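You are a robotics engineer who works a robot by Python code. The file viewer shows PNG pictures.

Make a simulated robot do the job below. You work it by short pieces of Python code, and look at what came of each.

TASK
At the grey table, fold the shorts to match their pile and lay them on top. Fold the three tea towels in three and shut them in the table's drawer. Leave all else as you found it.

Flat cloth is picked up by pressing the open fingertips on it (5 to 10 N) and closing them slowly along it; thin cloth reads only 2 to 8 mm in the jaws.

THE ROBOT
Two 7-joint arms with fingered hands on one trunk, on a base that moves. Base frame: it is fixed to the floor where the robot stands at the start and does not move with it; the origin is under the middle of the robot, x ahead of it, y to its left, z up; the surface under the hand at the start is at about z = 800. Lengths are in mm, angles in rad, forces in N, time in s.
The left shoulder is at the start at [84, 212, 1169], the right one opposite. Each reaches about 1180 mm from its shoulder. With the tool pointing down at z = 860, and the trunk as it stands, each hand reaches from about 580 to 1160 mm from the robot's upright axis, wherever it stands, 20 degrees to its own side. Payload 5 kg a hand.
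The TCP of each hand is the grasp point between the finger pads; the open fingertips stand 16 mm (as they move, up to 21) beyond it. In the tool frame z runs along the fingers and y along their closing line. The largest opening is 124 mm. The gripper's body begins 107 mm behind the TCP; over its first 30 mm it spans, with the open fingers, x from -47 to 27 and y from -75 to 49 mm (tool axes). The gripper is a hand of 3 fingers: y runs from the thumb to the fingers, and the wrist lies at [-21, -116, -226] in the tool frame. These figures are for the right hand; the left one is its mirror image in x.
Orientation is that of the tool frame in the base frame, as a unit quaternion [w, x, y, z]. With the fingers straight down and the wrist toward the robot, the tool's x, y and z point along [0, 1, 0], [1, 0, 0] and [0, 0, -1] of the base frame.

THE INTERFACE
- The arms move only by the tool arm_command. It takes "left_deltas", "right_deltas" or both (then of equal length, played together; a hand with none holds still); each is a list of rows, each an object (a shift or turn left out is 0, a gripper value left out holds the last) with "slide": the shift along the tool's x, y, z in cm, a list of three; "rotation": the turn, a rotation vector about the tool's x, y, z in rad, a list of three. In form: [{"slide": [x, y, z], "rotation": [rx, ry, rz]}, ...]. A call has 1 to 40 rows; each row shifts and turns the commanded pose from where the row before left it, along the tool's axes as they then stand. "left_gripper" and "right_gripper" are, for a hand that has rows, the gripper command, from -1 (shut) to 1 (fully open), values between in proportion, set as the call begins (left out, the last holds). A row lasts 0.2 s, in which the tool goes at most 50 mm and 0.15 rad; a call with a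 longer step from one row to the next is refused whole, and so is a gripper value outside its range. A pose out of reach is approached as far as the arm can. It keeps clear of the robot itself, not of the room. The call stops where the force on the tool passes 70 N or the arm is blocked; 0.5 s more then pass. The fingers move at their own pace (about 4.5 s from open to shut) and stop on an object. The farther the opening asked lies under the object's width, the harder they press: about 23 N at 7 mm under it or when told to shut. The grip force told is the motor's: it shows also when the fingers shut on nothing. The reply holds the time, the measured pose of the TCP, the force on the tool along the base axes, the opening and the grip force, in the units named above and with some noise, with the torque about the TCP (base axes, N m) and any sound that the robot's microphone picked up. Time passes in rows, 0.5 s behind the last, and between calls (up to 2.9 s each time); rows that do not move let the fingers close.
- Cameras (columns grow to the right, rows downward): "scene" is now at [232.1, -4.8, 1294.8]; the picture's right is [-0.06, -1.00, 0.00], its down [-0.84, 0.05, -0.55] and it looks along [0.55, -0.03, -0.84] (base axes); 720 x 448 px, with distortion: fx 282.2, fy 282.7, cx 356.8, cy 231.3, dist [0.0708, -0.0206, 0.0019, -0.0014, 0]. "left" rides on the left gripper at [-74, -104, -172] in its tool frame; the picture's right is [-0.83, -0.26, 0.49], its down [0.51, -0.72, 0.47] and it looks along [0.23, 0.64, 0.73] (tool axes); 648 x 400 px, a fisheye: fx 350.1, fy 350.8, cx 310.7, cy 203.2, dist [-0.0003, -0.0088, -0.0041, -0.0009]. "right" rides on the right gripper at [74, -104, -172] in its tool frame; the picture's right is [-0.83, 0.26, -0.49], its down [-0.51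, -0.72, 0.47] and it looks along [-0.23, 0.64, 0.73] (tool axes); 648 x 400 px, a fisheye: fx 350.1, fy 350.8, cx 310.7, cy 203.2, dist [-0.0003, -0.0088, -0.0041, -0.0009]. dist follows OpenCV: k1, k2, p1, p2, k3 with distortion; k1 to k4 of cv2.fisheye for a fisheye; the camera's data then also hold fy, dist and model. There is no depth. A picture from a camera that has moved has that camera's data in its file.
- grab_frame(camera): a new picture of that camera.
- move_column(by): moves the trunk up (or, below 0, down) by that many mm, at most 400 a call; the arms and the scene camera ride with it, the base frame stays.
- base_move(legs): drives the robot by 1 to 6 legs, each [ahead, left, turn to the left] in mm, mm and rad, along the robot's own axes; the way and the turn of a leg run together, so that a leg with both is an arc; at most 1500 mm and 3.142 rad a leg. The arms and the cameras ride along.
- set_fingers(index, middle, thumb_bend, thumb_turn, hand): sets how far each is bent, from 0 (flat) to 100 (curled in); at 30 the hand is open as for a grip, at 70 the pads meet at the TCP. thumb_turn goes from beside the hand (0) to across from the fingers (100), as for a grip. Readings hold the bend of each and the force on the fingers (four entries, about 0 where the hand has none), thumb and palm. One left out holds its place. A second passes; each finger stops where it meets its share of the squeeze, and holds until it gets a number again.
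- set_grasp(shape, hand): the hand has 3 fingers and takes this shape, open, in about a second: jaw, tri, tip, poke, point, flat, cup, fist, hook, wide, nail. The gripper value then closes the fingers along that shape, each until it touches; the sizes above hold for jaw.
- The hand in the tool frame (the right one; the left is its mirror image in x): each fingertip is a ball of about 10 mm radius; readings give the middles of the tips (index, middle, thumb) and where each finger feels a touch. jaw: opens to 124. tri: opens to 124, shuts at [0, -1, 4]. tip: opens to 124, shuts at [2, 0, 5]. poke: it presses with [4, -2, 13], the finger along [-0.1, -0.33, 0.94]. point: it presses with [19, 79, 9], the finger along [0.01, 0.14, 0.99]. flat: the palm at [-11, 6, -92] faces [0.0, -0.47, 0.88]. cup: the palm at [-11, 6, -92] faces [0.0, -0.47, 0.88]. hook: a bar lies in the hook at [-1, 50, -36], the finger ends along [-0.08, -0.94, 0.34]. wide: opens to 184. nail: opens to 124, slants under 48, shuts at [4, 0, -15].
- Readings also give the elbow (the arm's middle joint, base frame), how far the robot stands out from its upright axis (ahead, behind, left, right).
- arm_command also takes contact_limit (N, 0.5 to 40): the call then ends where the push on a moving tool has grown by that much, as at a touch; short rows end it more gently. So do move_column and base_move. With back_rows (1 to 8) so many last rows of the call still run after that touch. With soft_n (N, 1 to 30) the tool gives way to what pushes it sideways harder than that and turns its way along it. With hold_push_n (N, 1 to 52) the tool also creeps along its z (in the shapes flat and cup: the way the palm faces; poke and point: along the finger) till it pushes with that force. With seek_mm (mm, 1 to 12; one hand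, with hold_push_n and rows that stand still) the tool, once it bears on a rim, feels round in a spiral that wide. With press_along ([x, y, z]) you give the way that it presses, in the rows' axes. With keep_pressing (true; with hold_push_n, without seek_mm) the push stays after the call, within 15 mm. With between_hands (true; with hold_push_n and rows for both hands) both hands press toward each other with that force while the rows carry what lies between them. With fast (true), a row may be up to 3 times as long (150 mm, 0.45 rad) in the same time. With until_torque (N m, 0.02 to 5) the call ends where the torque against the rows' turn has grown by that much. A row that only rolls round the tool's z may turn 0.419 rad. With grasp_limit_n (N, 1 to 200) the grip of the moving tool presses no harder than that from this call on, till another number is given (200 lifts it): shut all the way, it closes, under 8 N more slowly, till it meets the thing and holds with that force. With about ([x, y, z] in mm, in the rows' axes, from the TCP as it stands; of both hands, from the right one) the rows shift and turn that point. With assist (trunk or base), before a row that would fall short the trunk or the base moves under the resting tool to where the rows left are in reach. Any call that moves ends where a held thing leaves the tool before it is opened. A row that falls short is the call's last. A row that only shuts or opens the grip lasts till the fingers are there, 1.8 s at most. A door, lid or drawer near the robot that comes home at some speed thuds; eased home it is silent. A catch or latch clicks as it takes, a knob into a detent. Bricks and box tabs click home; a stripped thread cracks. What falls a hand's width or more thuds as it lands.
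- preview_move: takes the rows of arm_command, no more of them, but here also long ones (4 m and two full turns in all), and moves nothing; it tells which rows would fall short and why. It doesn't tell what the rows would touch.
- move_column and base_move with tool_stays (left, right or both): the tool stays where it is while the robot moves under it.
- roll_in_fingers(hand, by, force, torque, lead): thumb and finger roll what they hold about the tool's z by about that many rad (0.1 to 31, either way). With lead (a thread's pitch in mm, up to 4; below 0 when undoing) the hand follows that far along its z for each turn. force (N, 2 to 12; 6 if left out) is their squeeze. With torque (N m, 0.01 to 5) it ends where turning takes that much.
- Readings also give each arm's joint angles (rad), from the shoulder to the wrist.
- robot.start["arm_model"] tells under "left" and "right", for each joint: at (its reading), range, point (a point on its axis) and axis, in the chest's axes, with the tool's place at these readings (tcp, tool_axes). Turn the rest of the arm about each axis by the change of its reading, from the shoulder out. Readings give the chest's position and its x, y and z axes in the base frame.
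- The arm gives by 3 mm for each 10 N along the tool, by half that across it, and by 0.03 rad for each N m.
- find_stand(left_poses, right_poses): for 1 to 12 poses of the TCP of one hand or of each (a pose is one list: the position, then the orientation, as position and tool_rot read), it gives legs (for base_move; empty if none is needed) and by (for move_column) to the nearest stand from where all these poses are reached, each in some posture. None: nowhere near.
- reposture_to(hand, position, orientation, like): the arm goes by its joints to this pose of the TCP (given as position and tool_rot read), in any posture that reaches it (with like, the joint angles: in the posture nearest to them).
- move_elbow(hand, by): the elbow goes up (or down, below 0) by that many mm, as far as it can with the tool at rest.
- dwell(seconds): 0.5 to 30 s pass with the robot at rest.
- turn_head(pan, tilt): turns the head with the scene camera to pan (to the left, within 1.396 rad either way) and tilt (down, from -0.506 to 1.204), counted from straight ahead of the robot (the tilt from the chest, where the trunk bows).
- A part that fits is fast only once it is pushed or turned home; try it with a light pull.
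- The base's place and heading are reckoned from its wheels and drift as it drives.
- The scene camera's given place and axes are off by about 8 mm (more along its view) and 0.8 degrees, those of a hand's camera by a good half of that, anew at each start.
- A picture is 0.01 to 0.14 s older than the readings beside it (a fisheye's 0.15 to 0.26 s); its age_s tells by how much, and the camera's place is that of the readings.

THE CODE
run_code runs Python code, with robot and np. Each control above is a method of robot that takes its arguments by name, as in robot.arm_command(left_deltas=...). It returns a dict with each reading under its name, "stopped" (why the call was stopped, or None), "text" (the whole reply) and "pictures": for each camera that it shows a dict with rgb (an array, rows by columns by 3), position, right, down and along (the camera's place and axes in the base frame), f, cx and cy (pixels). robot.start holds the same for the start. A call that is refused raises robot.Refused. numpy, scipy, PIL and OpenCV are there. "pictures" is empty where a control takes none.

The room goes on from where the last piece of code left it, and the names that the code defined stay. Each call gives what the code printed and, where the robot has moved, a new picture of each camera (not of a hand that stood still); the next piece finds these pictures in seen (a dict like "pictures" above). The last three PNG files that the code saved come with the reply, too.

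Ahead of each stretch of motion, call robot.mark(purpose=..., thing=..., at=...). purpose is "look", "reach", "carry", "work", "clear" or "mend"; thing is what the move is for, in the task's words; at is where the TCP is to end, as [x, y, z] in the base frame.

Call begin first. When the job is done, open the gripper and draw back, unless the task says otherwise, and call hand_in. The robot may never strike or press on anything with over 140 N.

Request:
begin()

```text
The code runs in /workdir/runs/start0.
time: 0.0
left_position: [627.7, 290.9, 913.8]
left_tool_rot: [-0.002, 0.707, 0.707, -0.002]
left_contact_force: [0.0, 0.0, 0.0]
left_torque: [0.0, 0.0, 0.0]
left_opening: 123.8
left_gripper_force: 0.1
left_shape: jaw
left_bend: [30.0, 30.0, 30.0, 97.0]
left_finger forces: [0.0, 0.0, 0.0, 0.1, 0.0, 0.0]
left_fingertips: [[-8.6, 70.9, 4.4], [16.4, 70.8, 4.2], [-0.1, -72.6, 1.9]]
left_joint angles: [0.991, 0.874, -0.244, 2.304, 0.756, -1.709, 0.688]
left_elbow: [248.1, 572.8, 898.9]
right_position: [650.4, -310.4, 921.4]
right_tool_rot: [-0.004, 0.708, 0.706, -0.003]
right_contact_force: [0.0, 0.0, 0.0]
right_torque: [0.0, 0.0, 0.0]
right_opening: 123.8
right_gripper_force: 0.1
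right_shape: jaw
right_bend: [30.0, 30.0, 30.0, 97.0]
right_finger forces: [0.1, 0.1, 0.0, 0.1, 0.1, 0.0]
right_fingertips: [[9.0, 70.9, 4.2], [-15.8, 72.3, 5.0], [0.3, -72.1, 0.9]]
right_joint angles: [0.977, 0.661, -0.075, 2.236, 0.649, -1.847, 0.461]
right_elbow: [271.9, -503.1, 837.0]
trunk travel left (down, up): [-362.0, 201.0]
robot x, y, heading: [0.7, 0.4, -0.002]
stands out: [750.0, 280.0, 670.0, 600.0]
chest position: [67.6, -0.2, 1179.3]
chest axes: [[0.8488, 0.0, -0.5287], [0.0, 1.0, 0.0], [0.5287, 0.0, 0.8488]]
head pan, tilt: [-0.063, 0.993]
at 0 s; pictures: scene, right, left
```

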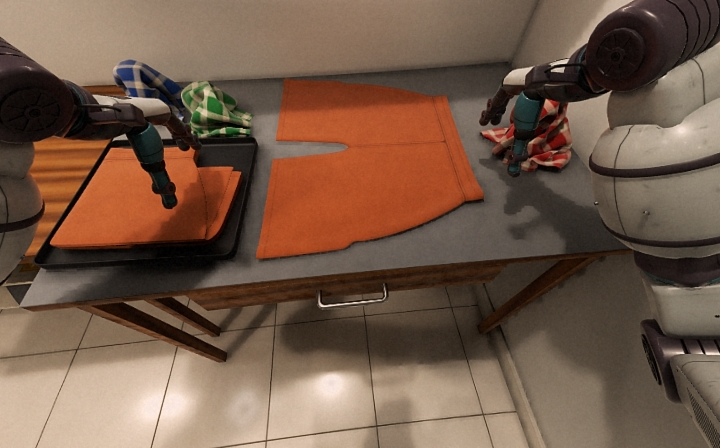

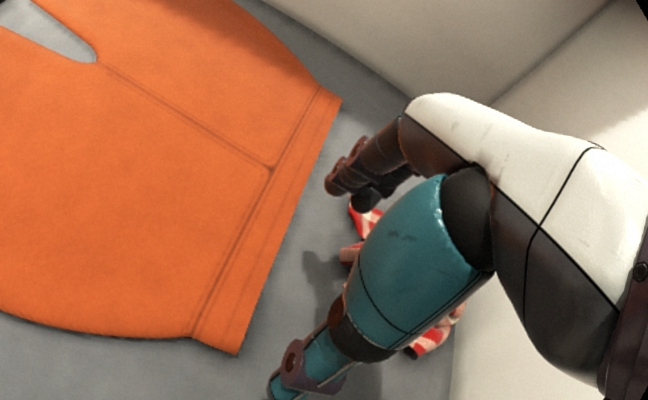

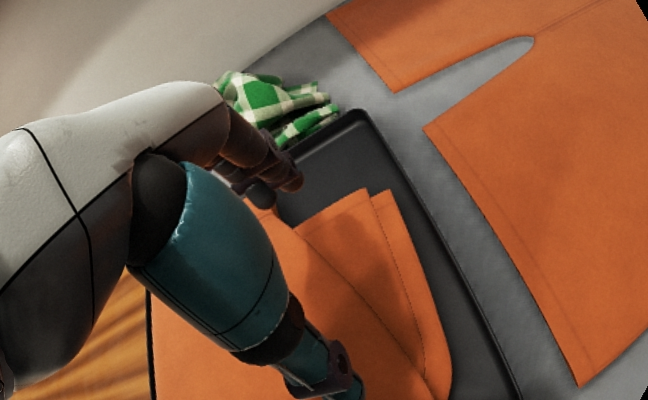

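```python
import numpy as np, cv2, json
from PIL import Image
print(robot.start.keys())
for k,v in robot.start['pictures'].items():
    print(k,{a:(b if a!='rgb' else b.shape) for a,b in v.items()})
print(robot.start['arm_model'])
def save(img,name,s=2):
    im=cv2.resize(img,None,fx=s,fy=s,interpolation=cv2.INTER_CUBIC)
    Image.fromarray(im).save(name)
p=robot.start['pictures']
save(p['scene']['rgb'],'s0.png',2.5)
print([m for m in dir(robot) if not m.startswith('_')])
```

```text
dict_keys(['stopped', 'text', 'time', 'left_position', 'left_tool_rot', 'left_contact_force', 'left_torque', 'left_opening', 'left_gripper_force', 'left_shape', 'left_bend', 'left_finger forces', 'left_fingertips', 'left_joint angles', 'left_elbow', 'right_position', 'right_tool_rot', 'right_contact_force', 'right_torque', 'right_opening', 'right_gripper_force', 'right_shape', 'right_bend', 'right_finger forces', 'right_fingertips', 'right_joint angles', 'right_elbow', 'trunk travel left (down, up)', 'robot x, y, heading', 'stands out', 'chest position', 'chest axes', 'head pan, tilt', 'pictures', 'arm_model'])
scene {'position': array([ 232.1,   -4.8, 1294.8]), 'right': array([-0.0628, -0.998 ,  0.    ]), 'down': array([-0.8359,  0.0526, -0.5464]), 'along': array([ 0.5453, -0.0343, -0.8375]), 'f': 282.2, 'cx': 356.8, 'cy': 231.3, 'fy': 282.7, 'dist': array([ 0.0708, -0.0206,  0.0019, -0.0014,  0.    ]), 'model': 'radial', 'age_s': 0.051, 'rgb': (448, 720, 3)}
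right {'position': array([ 548.8, -236.8, 1094.5]), 'right': array([ 0.265 , -0.8318,  0.4877]), 'down': array([-0.7262, -0.5049, -0.4666]), 'along': array([ 0.6343, -0.2305, -0.7379]), 'f': 350.1, 'cx': 310.7, 'cy': 203.2, 'fy': 350.8, 'dist': array([-0.0003, -0.0088, -0.0041, -0.0009]), 'model': 'fisheye', 'age_s': 0.182, 'rgb': (400, 648, 3)}
left {'position': array([ 524.2,  216.2, 1085.3]), 'right': array([-0.2637, -0.8294, -0.4925]), 'down': array([-0.7246,  0.5073, -0.4664]), 'along': array([ 0.6368,  0.2339, -0.7348]), 'f': 350.1, 'cx': 310.7, 'cy': 203.2, 'fy': 350.8, 'dist': array([-0.0003, -0.0088, -0.0041, -0.0009]), 'model': 'fisheye', 'age_s': 0.166, 'rgb': (400, 648, 3)}
{'left': {'at': [0.99222, 0.87424, -0.24522, 2.30296, 0.75573, -1.7085, 0.68679], 'range': [[-1.15192, 2.96706], [-0.40143, 2.56563], [-2.56563, 2.56563], [0.03491, 2.51327], [-2.86234, 2.86234], [-2.00713, 2.00713], [-3.00197, 3.00197]], 'point': [[20.0, 127.9, 0.0], [20.0, 211.7, 0.0], [97.1, 321.8, -50.4], [301.6, 573.1, -142.3], [353.8, 501.0, -26.8], [399.3, 312.3, 202.2], [450.5, 312.3, 182.2]], 'axis': [[0.0, -1.0, 0.0], [0.5469, 0.0, 0.8372], [-0.5371, -0.7671, 0.3508], [0.4903, -0.6223, -0.6101], [-0.1514, 0.6286, -0.7628], [-0.2318, -0.7728, -0.5908], [-0.931, 0.0002, 0.365]], 'slides': [False, False, False, False, False, False, False], 'tcp': [616.0, 290.9, 70.8], 'tool_axes': [[0.0005, 1.0, 0.0006], [0.8518, -0.0007, 0.5239], [0.5239, 0.0003, -0.8518]]}, 'right': {'at': [0.97721, 0.66113, -0.07505, 2.23629, 0.64874, -1.84656, 0.46112], 'range': [[-1.15192, 2.96706], [-0.40143, 2.56563], [-2.56563, 2.56563], [0.03491, 2.51327], [-2.86234, 2.86234], [-2.00713, 2.00713], [-3.00197, 3.00197]], 'point': [[20.0, -128.0, 0.0], [20.0, -211.7, 0.0], [113.9, -299.9, -63.4], [354.4, -503.4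, -182.4], [395.2, -459.3, -49.6], [414.7, -331.4, 221.4], [465.8, -331.5, 201.2]], 'axis': [[0.0, -1.0, 0.0], [-0.5593, 0.0, -0.829], [0.6543, -0.6141, -0.4414], [-0.4656, -0.787, 0.4047], [0.0648, 0.4257, 0.9025], [0.1621, -0.8969, 0.4114], [0.9298, -0.0007, -0.3681]], 'slides': [False, False, False, False, False, False, False], 'tcp': [631.1, -310.1, 89.3], 'tool_axes': [[0.0018, 1.0, 0.0025], [0.8535, -0.0028, 0.5211], [0.5211, 0.0012, -0.8535]]}}
['Refused', 'start']
at 0 s; pictures: s0.png
```

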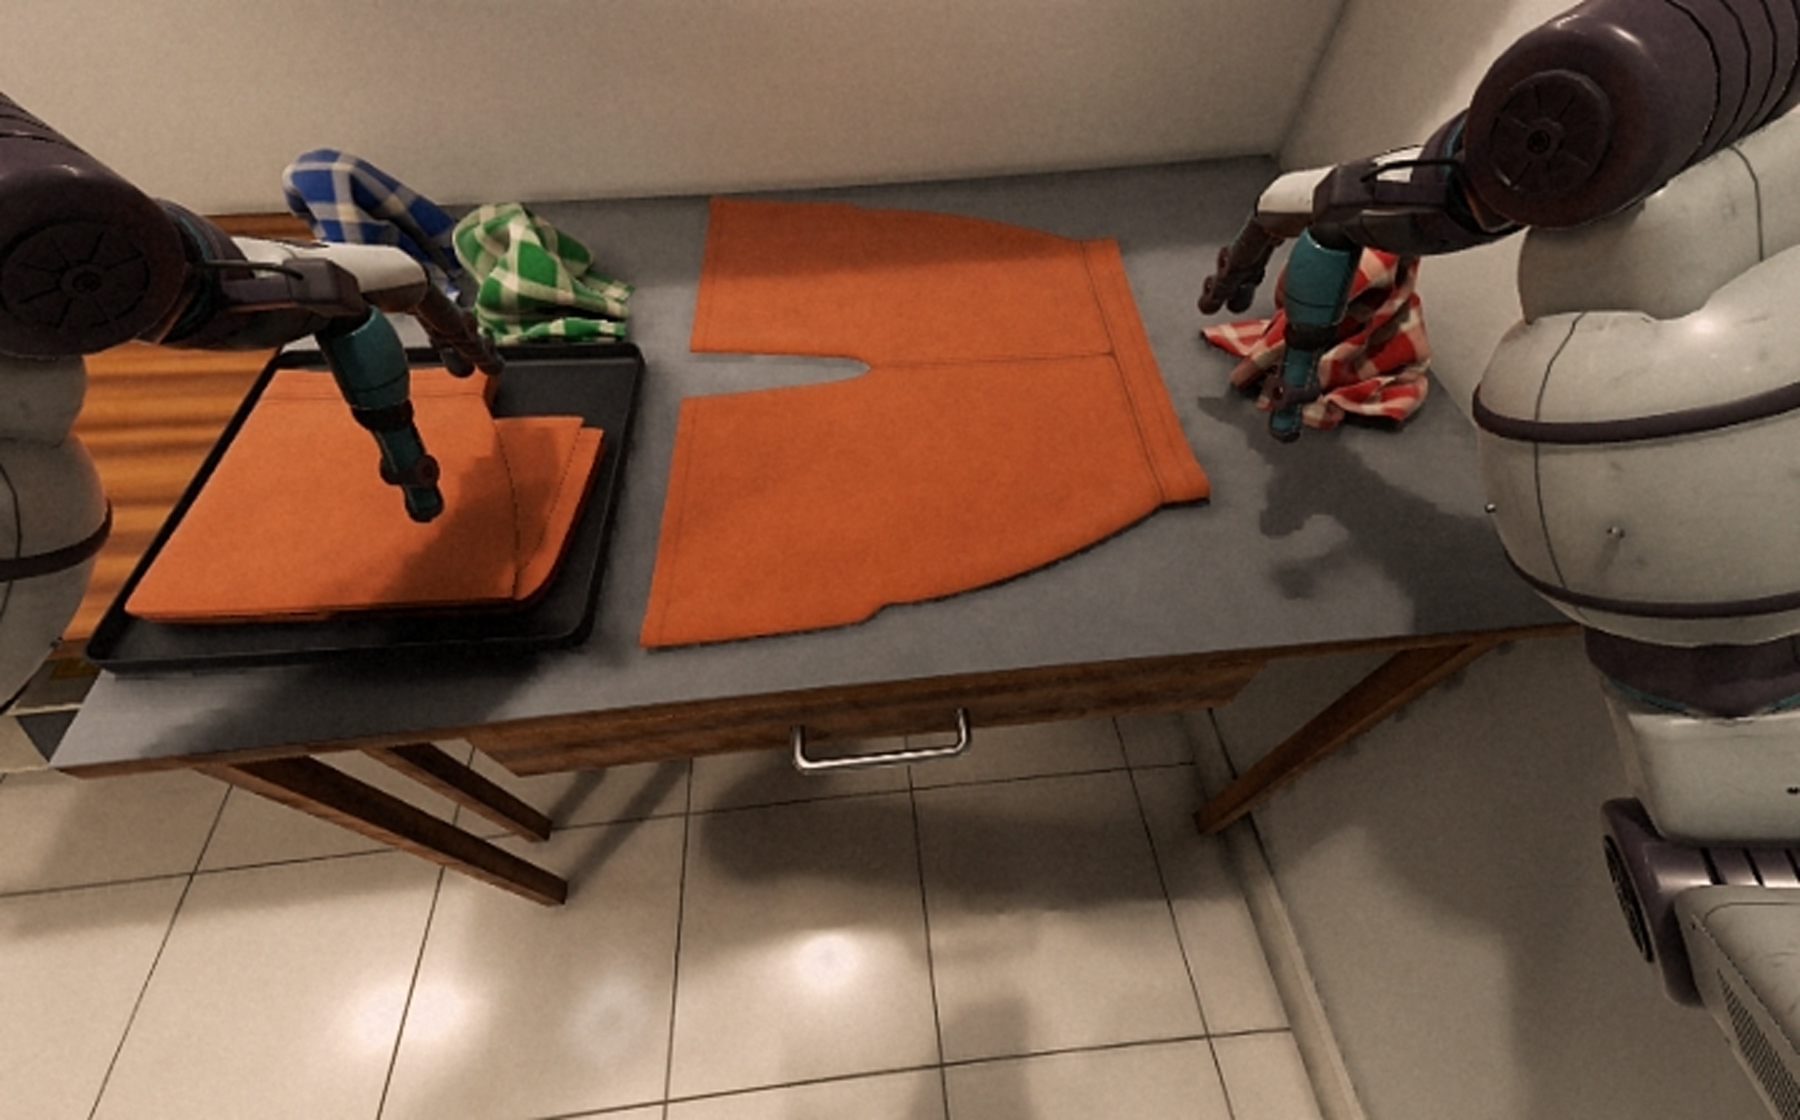

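```python
from scipy.spatial.transform import Rotation as Rot
def proj(c,P):
    P=np.asarray(P,float); sh=P.shape[:-1]; Q=P.reshape(-1,3)-c['position']
    x=Q@c['right']; y=Q@c['down']; z=Q@c['along']
    d=c['dist']
    if c['model']=='fisheye':
        r=np.hypot(x,y)+1e-9; th=np.arctan2(r,z)
        td=th*(1+d[0]*th**2+d[1]*th**4+d[2]*th**6+d[3]*th**8)
        u=td*x/r; v=td*y/r; bad=th>1.3
    else:
        zz=np.where(z>1e-3,z,1e-3); a=x/zz;b=y/zz;r2=a*a+b*b
        k=1+d[0]*r2+d[1]*r2**2+d[4]*r2**3
        u=a*k+2*d[2]*a*b+d[3]*(r2+2*a*a); v=b*k+d[2]*(r2+2*b*b)+2*d[3]*a*b
        bad=(z<=1e-3)|(r2>3.2)
    U=u*c['f']+c['cx'];V=v*c['fy']+c['cy']
    U[bad]=-1e4;V[bad]=-1e4
    return np.stack([U,V],-1).reshape(sh+(2,))
def ray(c,u,v):
    K=np.array([[c['f'],0,c['cx']],[0,c['fy'],c['cy']],[0,0,1.]])
    pt=np.array([[[u,v]]],float)
    if c['model']=='fisheye': a,b=cv2.fisheye.undistortPoints(pt,K,np.array(c['dist'][:4]))[0,0]
    else: a,b=cv2.undistortPointsIter(pt,K,np.array(c['dist']),None,None,(3,100,1e-9))[0,0]
    d=a*c['right']+b*c['down']+c['along']; return d/np.linalg.norm(d)
def hit(c,u,v,z=800):
    d=ray(c,u,v); return c['position']+d*(z-c['position'][2])/d[2]
def tri(obs):
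    A=np.zeros((3,3));b=np.zeros(3)
    for c,u,v in obs:
        d=ray(c,u,v);M=np.eye(3)-np.outer(d,d);A+=M;b+=M@c['position']
    P=np.linalg.solve(A,b)
    return P,[round(float(np.linalg.norm(np.cross(P-c['position'],ray(c,u,v)))),1) for c,u,v in obs]
def top(c,z=800,xr=(330,1100),yr=(-720,720),s=1.0,grid=True,step=50,name=None):
    xs=xr[1]-np.arange(int((xr[1]-xr[0])*s))/s; ys=yr[1]-np.arange(int((yr[1]-yr[0])*s))/s
    X,Y=np.meshgrid(xs,ys,indexing='ij')
    uv=proj(c,np.stack([X,Y,np.full_like(X,z)],-1)).astype(np.float32)
    im=cv2.remap(c['rgb'],uv[...,0],uv[...,1],cv2.INTER_CUBIC)
    if grid:
        ov=im.copy()
        for x in range(int(np.ceil(xr[0]/step))*step,int(xr[1]),step):
            r=int(round((xr[1]-x)*s)); cv2.line(ov,(0,r),(im.shape[1],r),(0,255,255),1)
        for y in range(int(np.ceil(yr[0]/step))*step,int(yr[1]),step):
            q=int(round((yr[1]-y)*s)); cv2.line(ov,(q,0),(q,im.shape[0]),(0,255,255),1)
        im=cv2.addWeighted(im,0.78,ov,0.22,0)
        for x in range(int(np.ceil(xr[0]/step))*step,int(xr[1]),step):
            r=int(round((xr[1]-x)*s)); cv2.putText(im,str(x),(2,r-2),0,0.42,(255,255,0),1,cv2.LINE_AA)
        for y in range(int(np.ceil(yr[0]/step))*step,int(yr[1]),step):
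            q=int(round((yr[1]-y)*s)); cv2.putText(im,str(y),(q-14,12),0,0.42,(255,255,0),1,cv2.LINE_AA)
    if name: Image.fromarray(im).save(name)
    return im
P0=robot.start['pictures']
top(P0['scene'],s=1.2,name='t0.png')
top(P0['left'],s=1.2,name='t1.png')
top(P0['right'],s=1.2,name='t2.png')
print(tri([(P0['scene'],348,147),(P0['left'],535,40),(P0['right'],97,60)]))
print(tri([(P0['scene'],484,200),(P0['right'],238,354)]))
print(tri([(P0['scene'],446.5,96),(P0['right'],342,101)]))
print(tri([(P0['scene'],256.5,258.5),(P0['left'],579,387)]))
print(tri([(P0['scene'],272.5,160),(P0['left'],423,128)]))
print(tri([(P0['scene'],276.5,140.5),(P0['left'],393,93)]))
```

```text
(array([802.89466322, -23.68822673, 810.66369519]), [5.2, 5.7, 5.9])
(array([ 613.43749114, -310.48845771,  806.97044744]), [1.7, 1.7])
(array([1008.41926117, -318.24900289,  804.85127152]), [0.1, 0.1])
(array([490.14774803, 166.32706927, 823.39897391]), [0.9, 0.9])
(array([759.65055352, 163.18957348, 818.95196579]), [2.0, 2.0])
(array([837.12203318, 162.24495823, 812.24909204]), [1.7, 1.7])
at 0 s; pictures: t0.png, t1.png, t2.png
```

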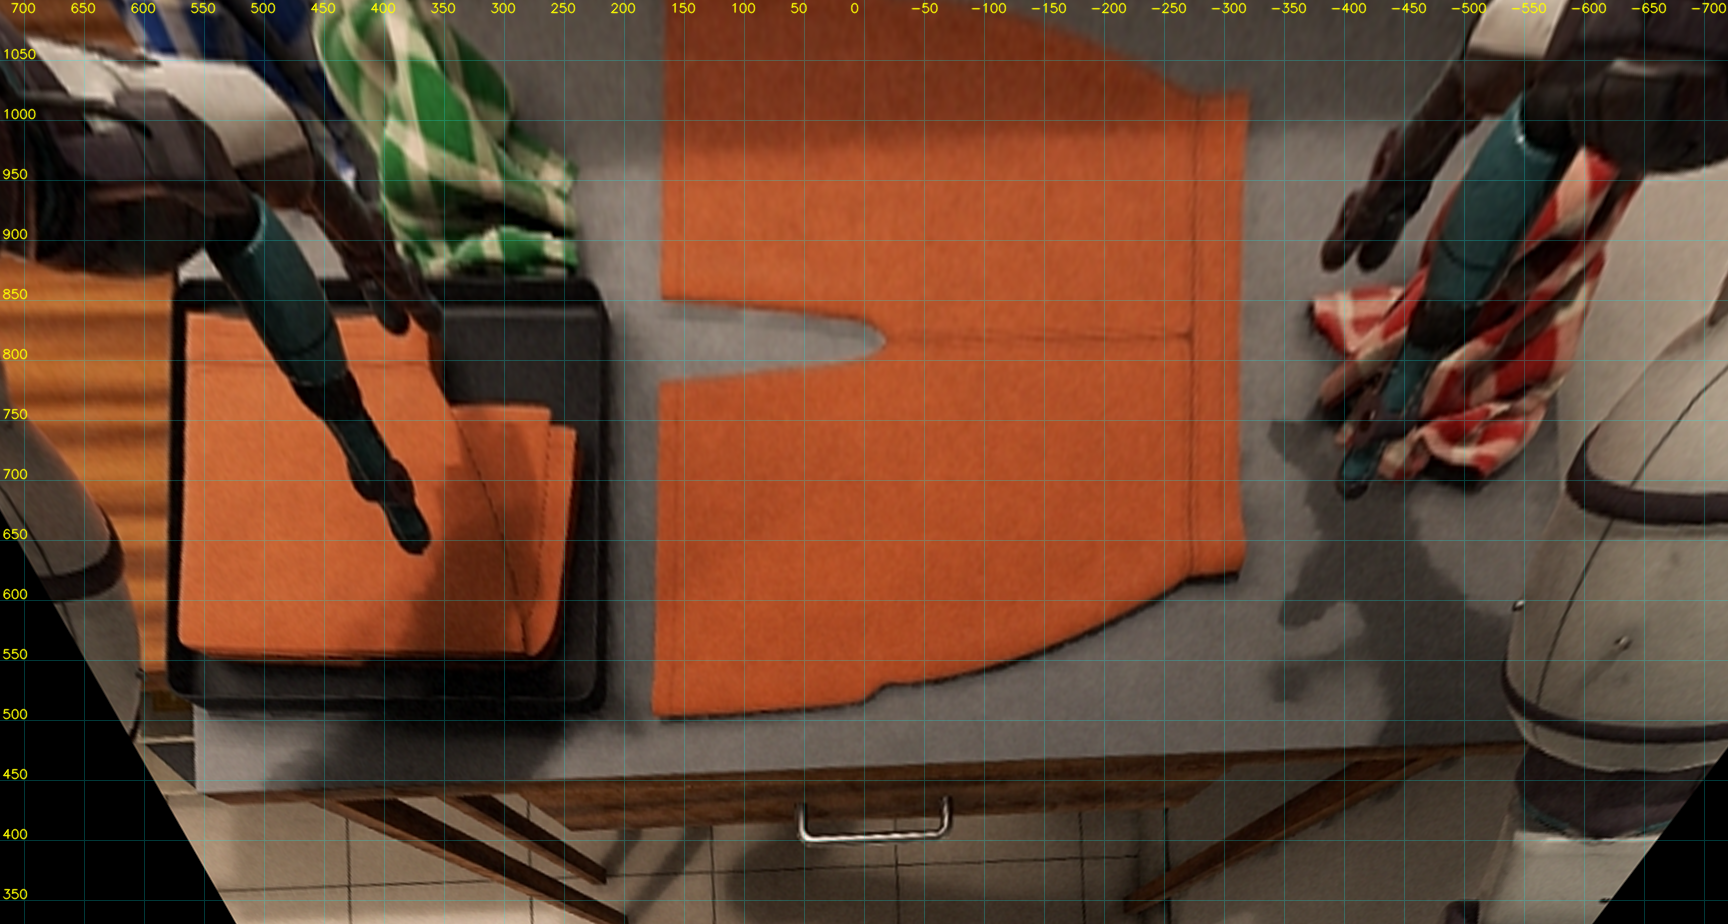

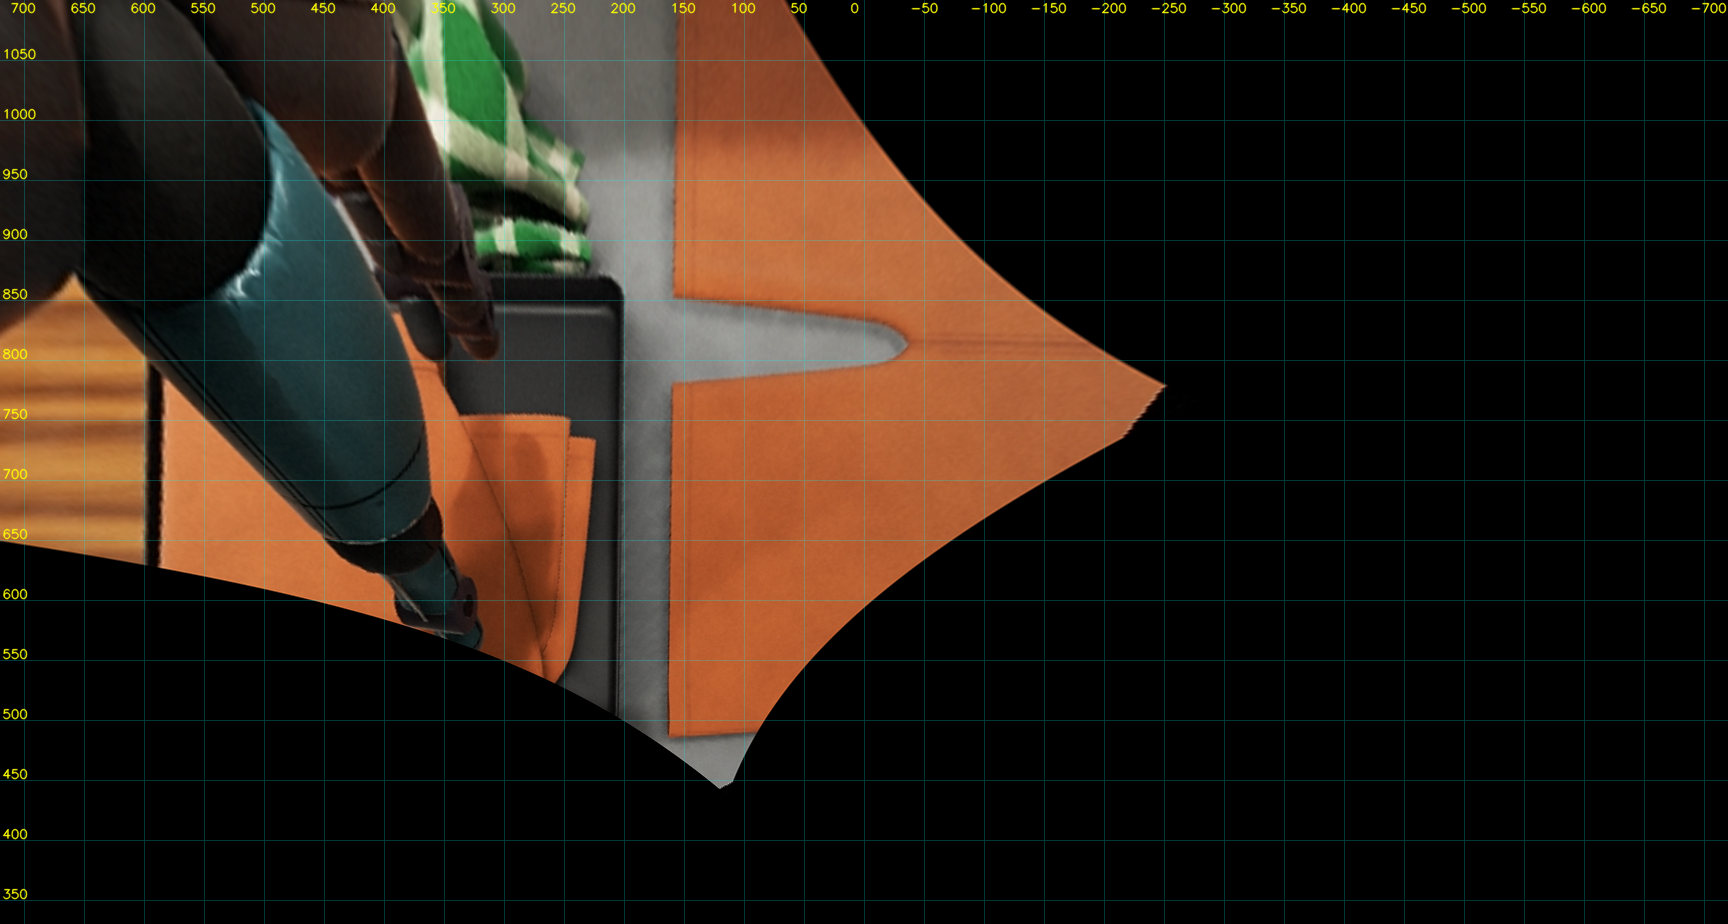

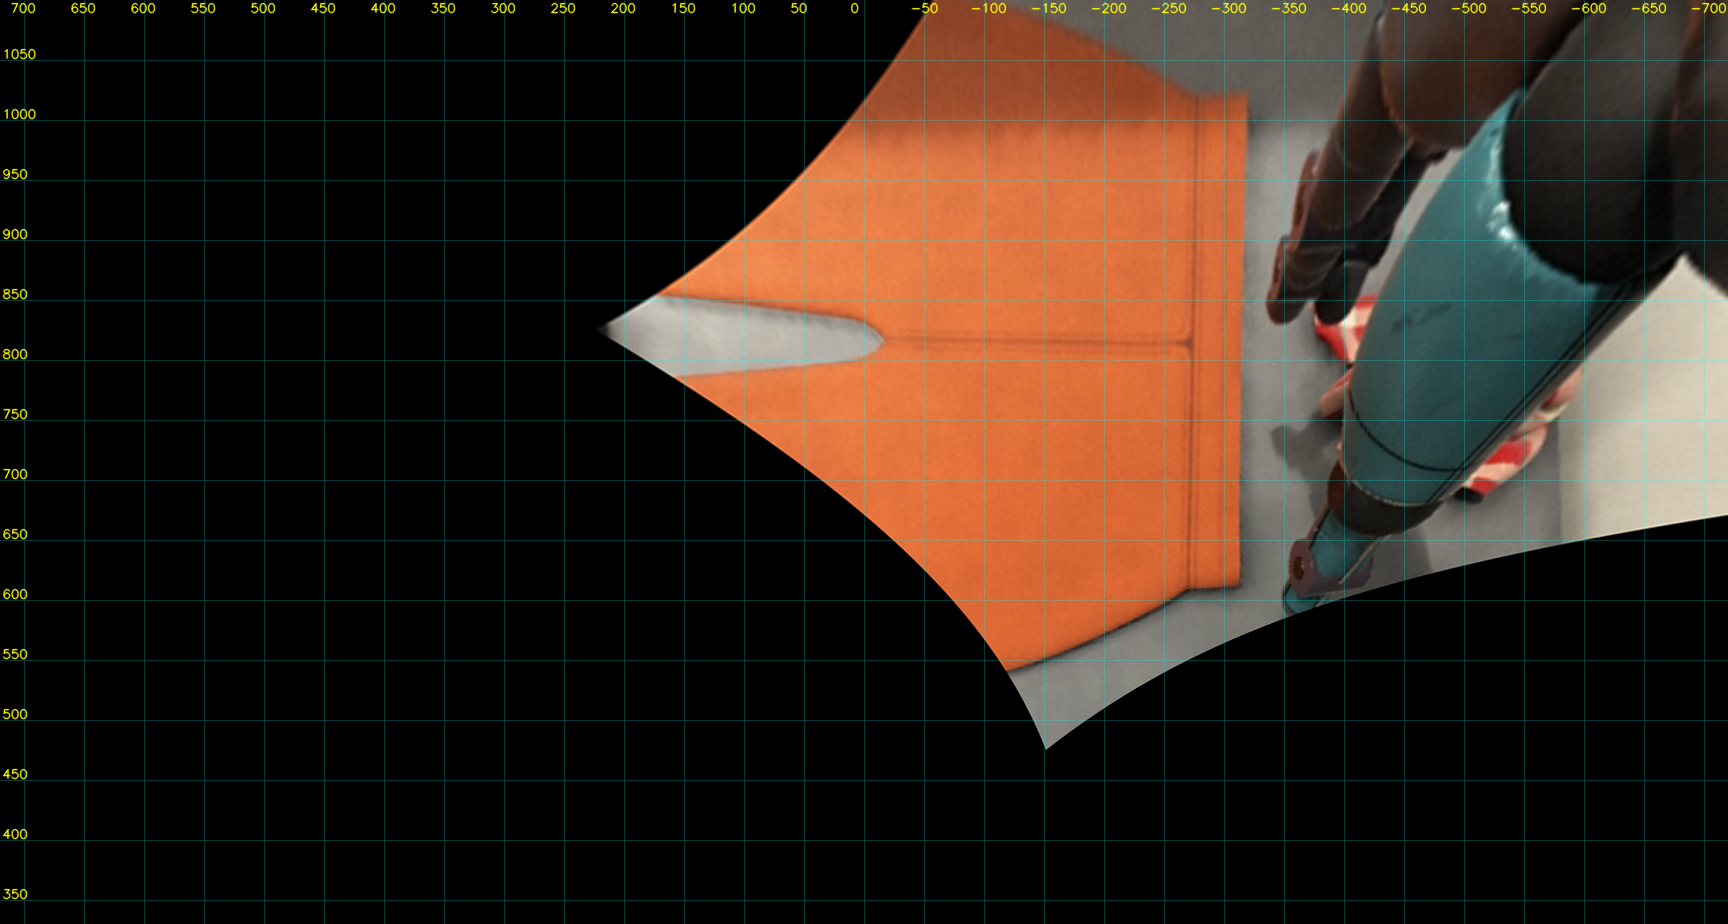

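```python
def crop(c,u0,v0,u1,v1,s,name,gam=1.0):
    im=c['rgb'][v0:v1,u0:u1]
    im=cv2.resize(im,None,fx=s,fy=s,interpolation=cv2.INTER_CUBIC)
    if gam!=1: im=(255*(im/255.)**gam).astype(np.uint8)
    im=np.ascontiguousarray(im)
    for u in range((u0//20+1)*20,u1,20):
        cv2.putText(im,str(u),(int((u-u0+.5)*s)-12,12),0,0.42,(255,255,0),1,cv2.LINE_AA); cv2.line(im,(int((u-u0+.5)*s),14),(int((u-u0+.5)*s),22),(255,255,0),1)
    for v in range((v0//20+1)*20,v1,20):
        cv2.putText(im,str(v),(10,int((v-v0+.5)*s)+4),0,0.42,(255,255,0),1,cv2.LINE_AA); cv2.line(im,(0,int((v-v0+.5)*s)),(8,int((v-v0+.5)*s)),(255,255,0),1)
    Image.fromarray(im).save(name)
def avg(cam,n=6):
    fr=[robot.grab_frame(camera=cam)['pictures'][cam] for i in range(n)]
    c=dict(fr[-1]); c['rgb']=np.mean([f['rgb'] for f in fr],0).astype(np.uint8); return c
S=avg('scene'); L=avg('left')
crop(S,20,120,280,290,6,'a.png',0.8)
crop(L,130,150,520,400,4,'b.png',0.8)
top(S,xr=(400,1300),s=1.2,name='t0.png')
```

```text
at 0 s; pictures: a.png, b.png, t0.png
```

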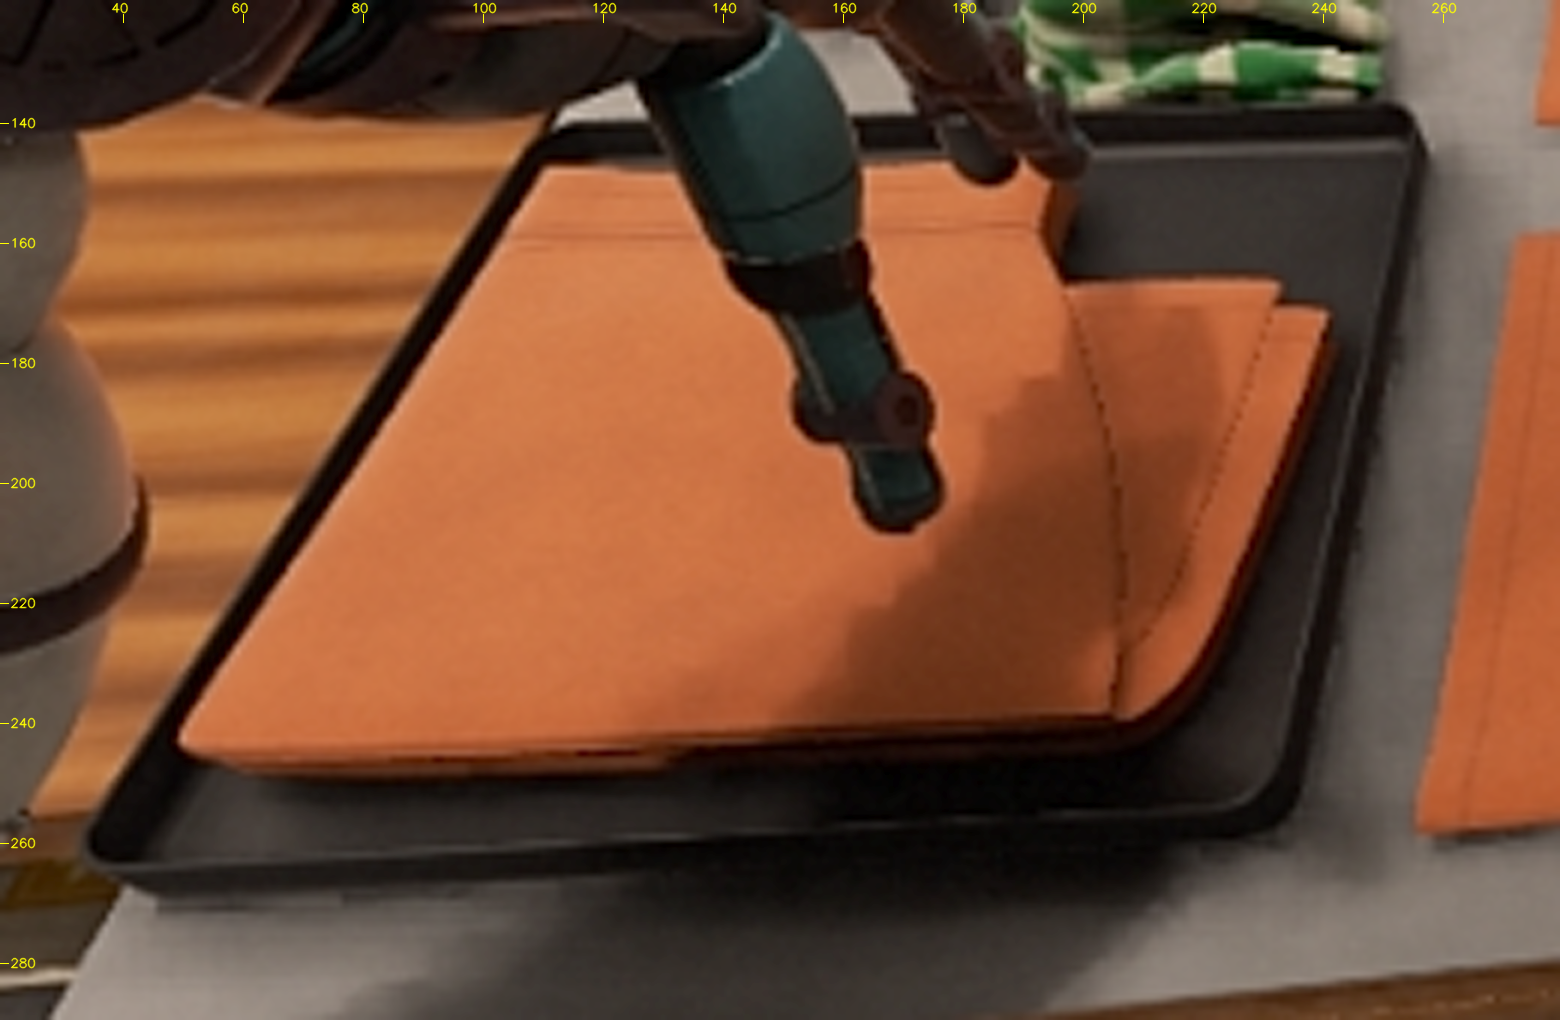

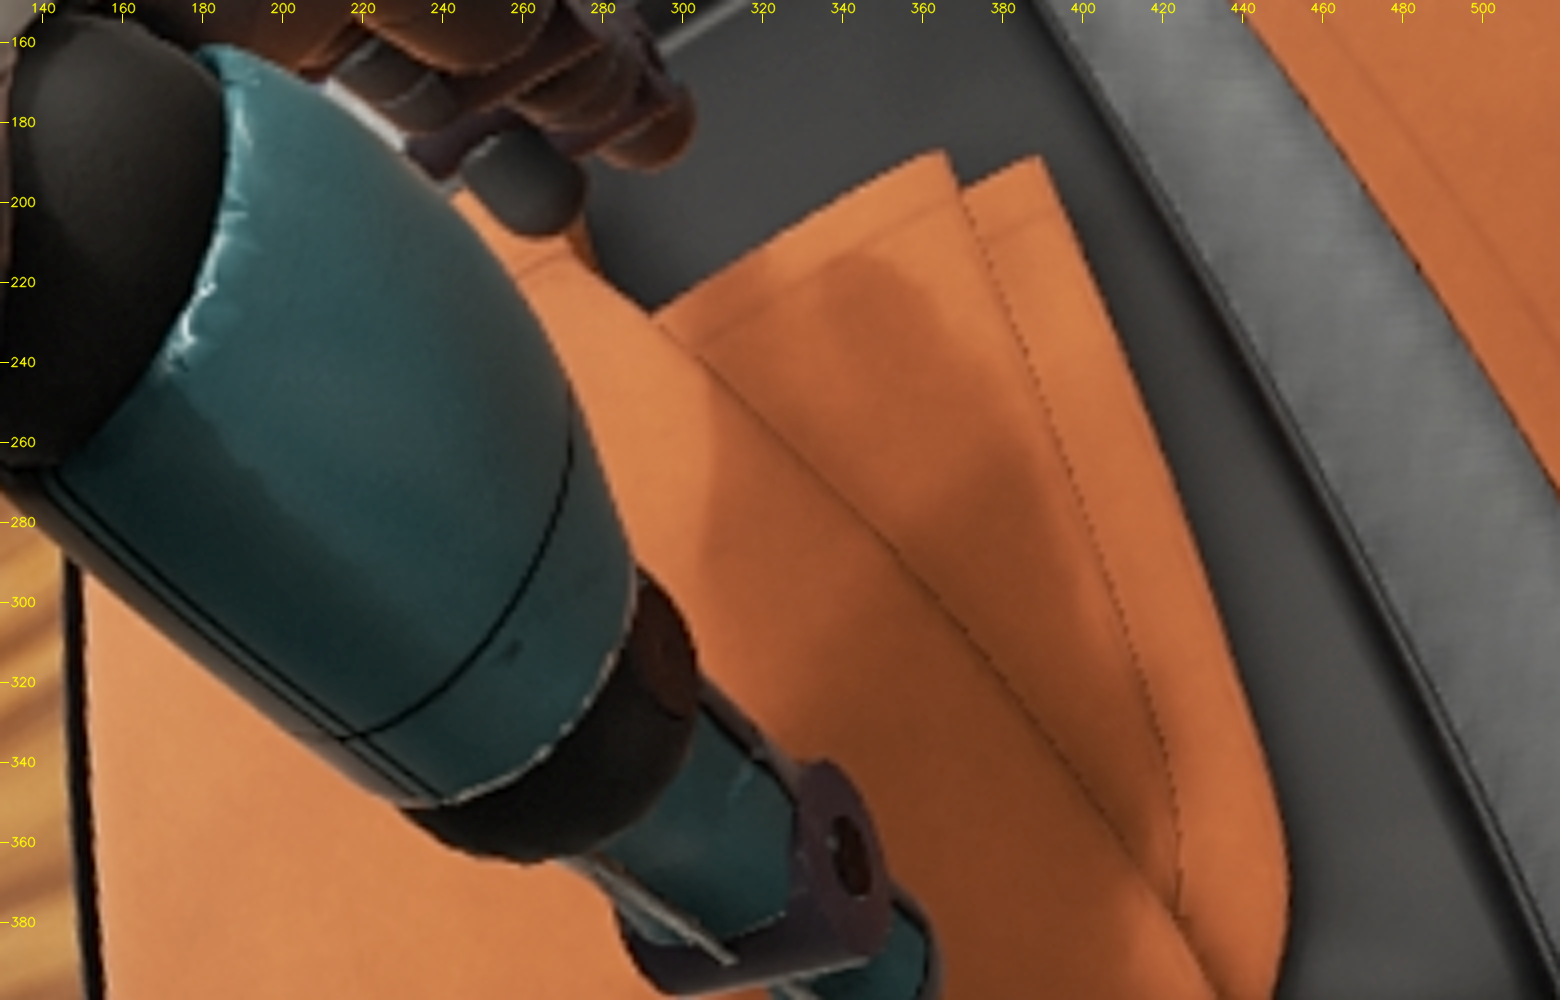

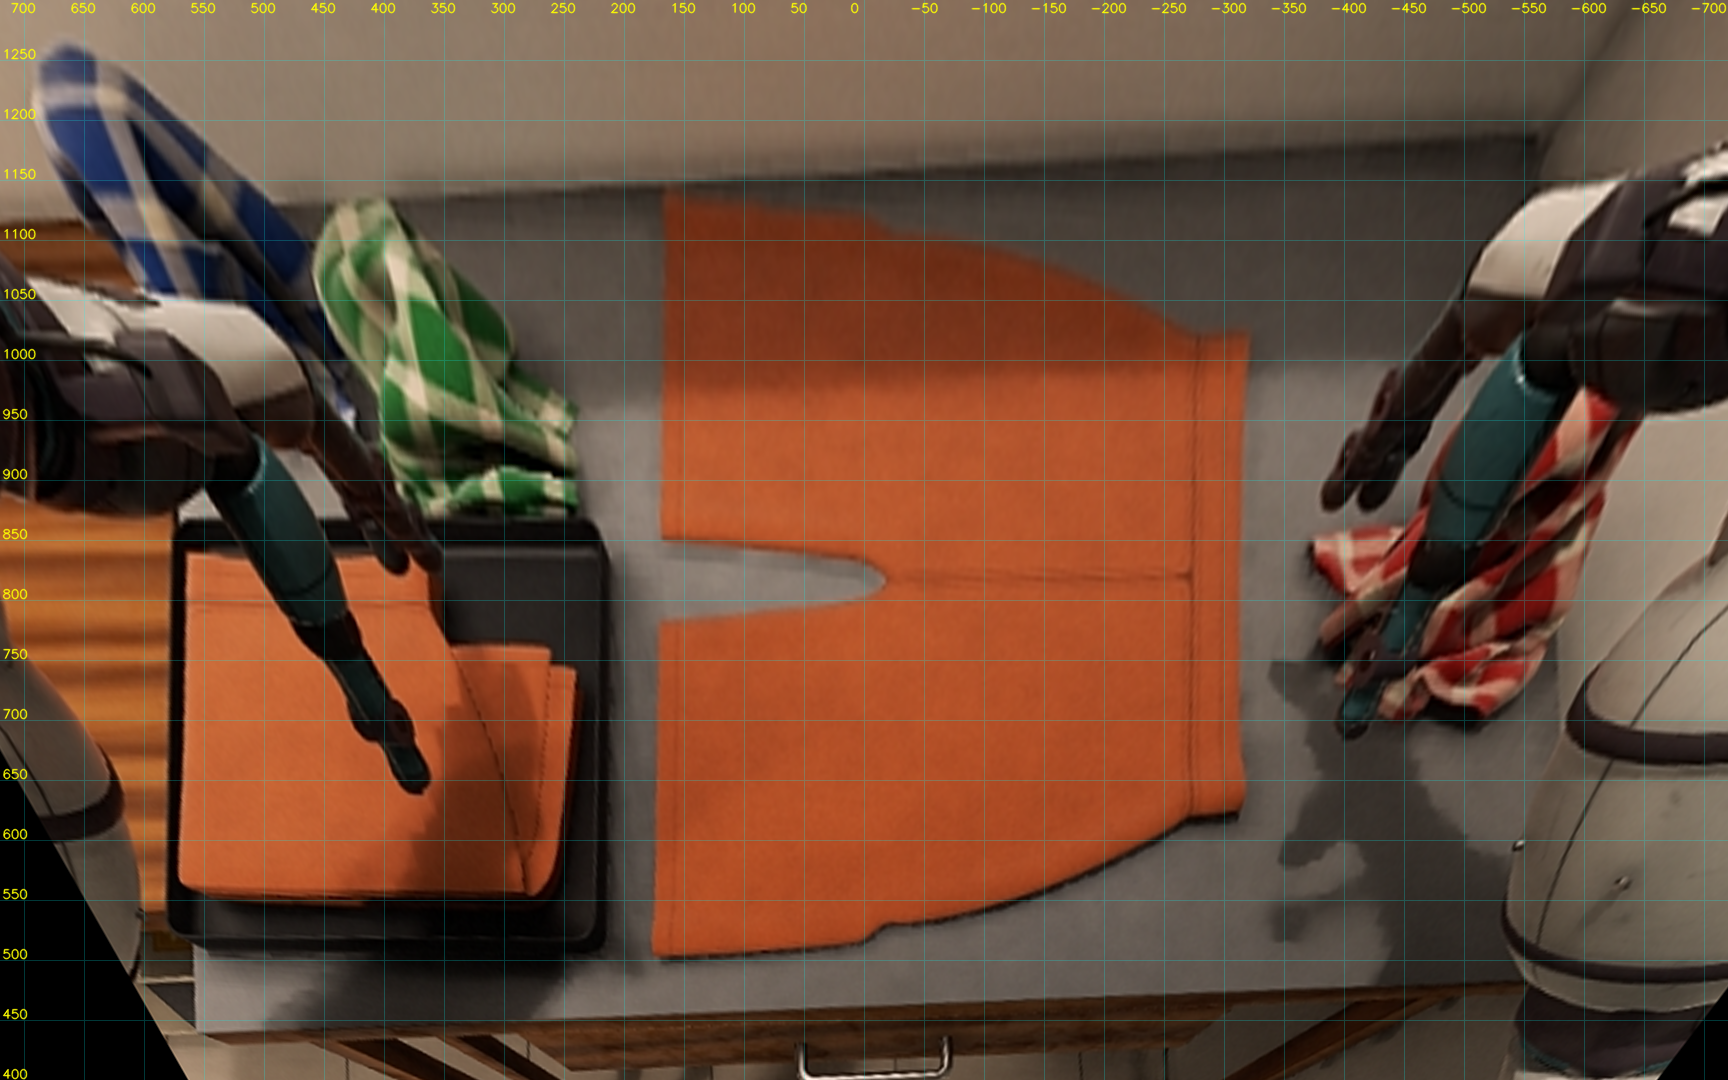

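```python
robot.mark(purpose='look',thing='the room above the grey table',at=[628,291,914])
r=robot.turn_head(pan=0.0,tilt=0.3)
print(r['text'])
Sup=avg('scene',3)
save(Sup['rgb'],'a.png',2)
print({k:v for k,v in Sup.items() if k!='rgb'})
```

```text
time: 1.5
left_position: [627.7, 290.9, 913.8]
left_tool_rot: [-0.002, 0.707, 0.707, -0.002]
left_contact_force: [0.1, 0.1, -0.1]
left_torque: [-0.01, 0.01, -0.01]
left_opening: 123.8
left_gripper_force: 0.0
left_shape: jaw
left_bend: [30.0, 30.0, 30.0, 97.0]
left_finger forces: [0.1, 0.0, 0.0, 0.1, 0.0, 0.0]
left_fingertips: [[-8.6, 70.9, 4.4], [16.4, 70.8, 4.2], [-0.1, -72.6, 1.9]]
left_joint angles: [0.991, 0.874, -0.244, 2.302, 0.756, -1.709, 0.686]
left_elbow: [248.1, 572.8, 898.9]
right_position: [650.4, -310.4, 921.4]
right_tool_rot: [-0.004, 0.708, 0.706, -0.003]
right_contact_force: [-0.1, 0.0, 0.1]
right_torque: [-0.01, 0.01, -0.01]
right_opening: 123.8
right_gripper_force: 0.1
right_shape: jaw
right_bend: [30.0, 30.0, 30.0, 97.0]
right_finger forces: [0.1, 0.1, 0.1, 0.0, 0.0, 0.1]
right_fingertips: [[9.0, 70.9, 4.2], [-15.8, 72.3, 5.0], [0.3, -72.1, 0.9]]
right_joint angles: [0.977, 0.661, -0.075, 2.236, 0.649, -1.847, 0.461]
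right_elbow: [271.9, -503.1, 837.0]
trunk travel left (down, up): [-362.0, 201.0]
robot x, y, heading: [0.7, 0.4, -0.002]
stands out: [750.0, 280.0, 670.0, 600.0]
chest position: [67.6, -0.2, 1179.3]
chest axes: [[0.8488, 0.0, -0.5287], [0.0, 1.0, 0.0], [0.5287, 0.0, 0.8488]]
head pan, tilt: [0.0, 0.298]
{'position': array([ 259.8,   -0. , 1359.6]), 'right': array([ 4.e-04, -1.e+00,  0.e+00]), 'down': array([-2.945e-01, -1.000e-04, -9.557e-01]), 'along': array([ 9.557e-01,  4.000e-04, -2.945e-01]), 'f': 282.2, 'cx': 356.8, 'cy': 231.3, 'fy': 282.7, 'dist': array([ 0.0708, -0.0206,  0.0019, -0.0014,  0.    ]), 'model': 'radial', 'age_s': 0.038}
at 1 s; pictures: scene, a.png
```

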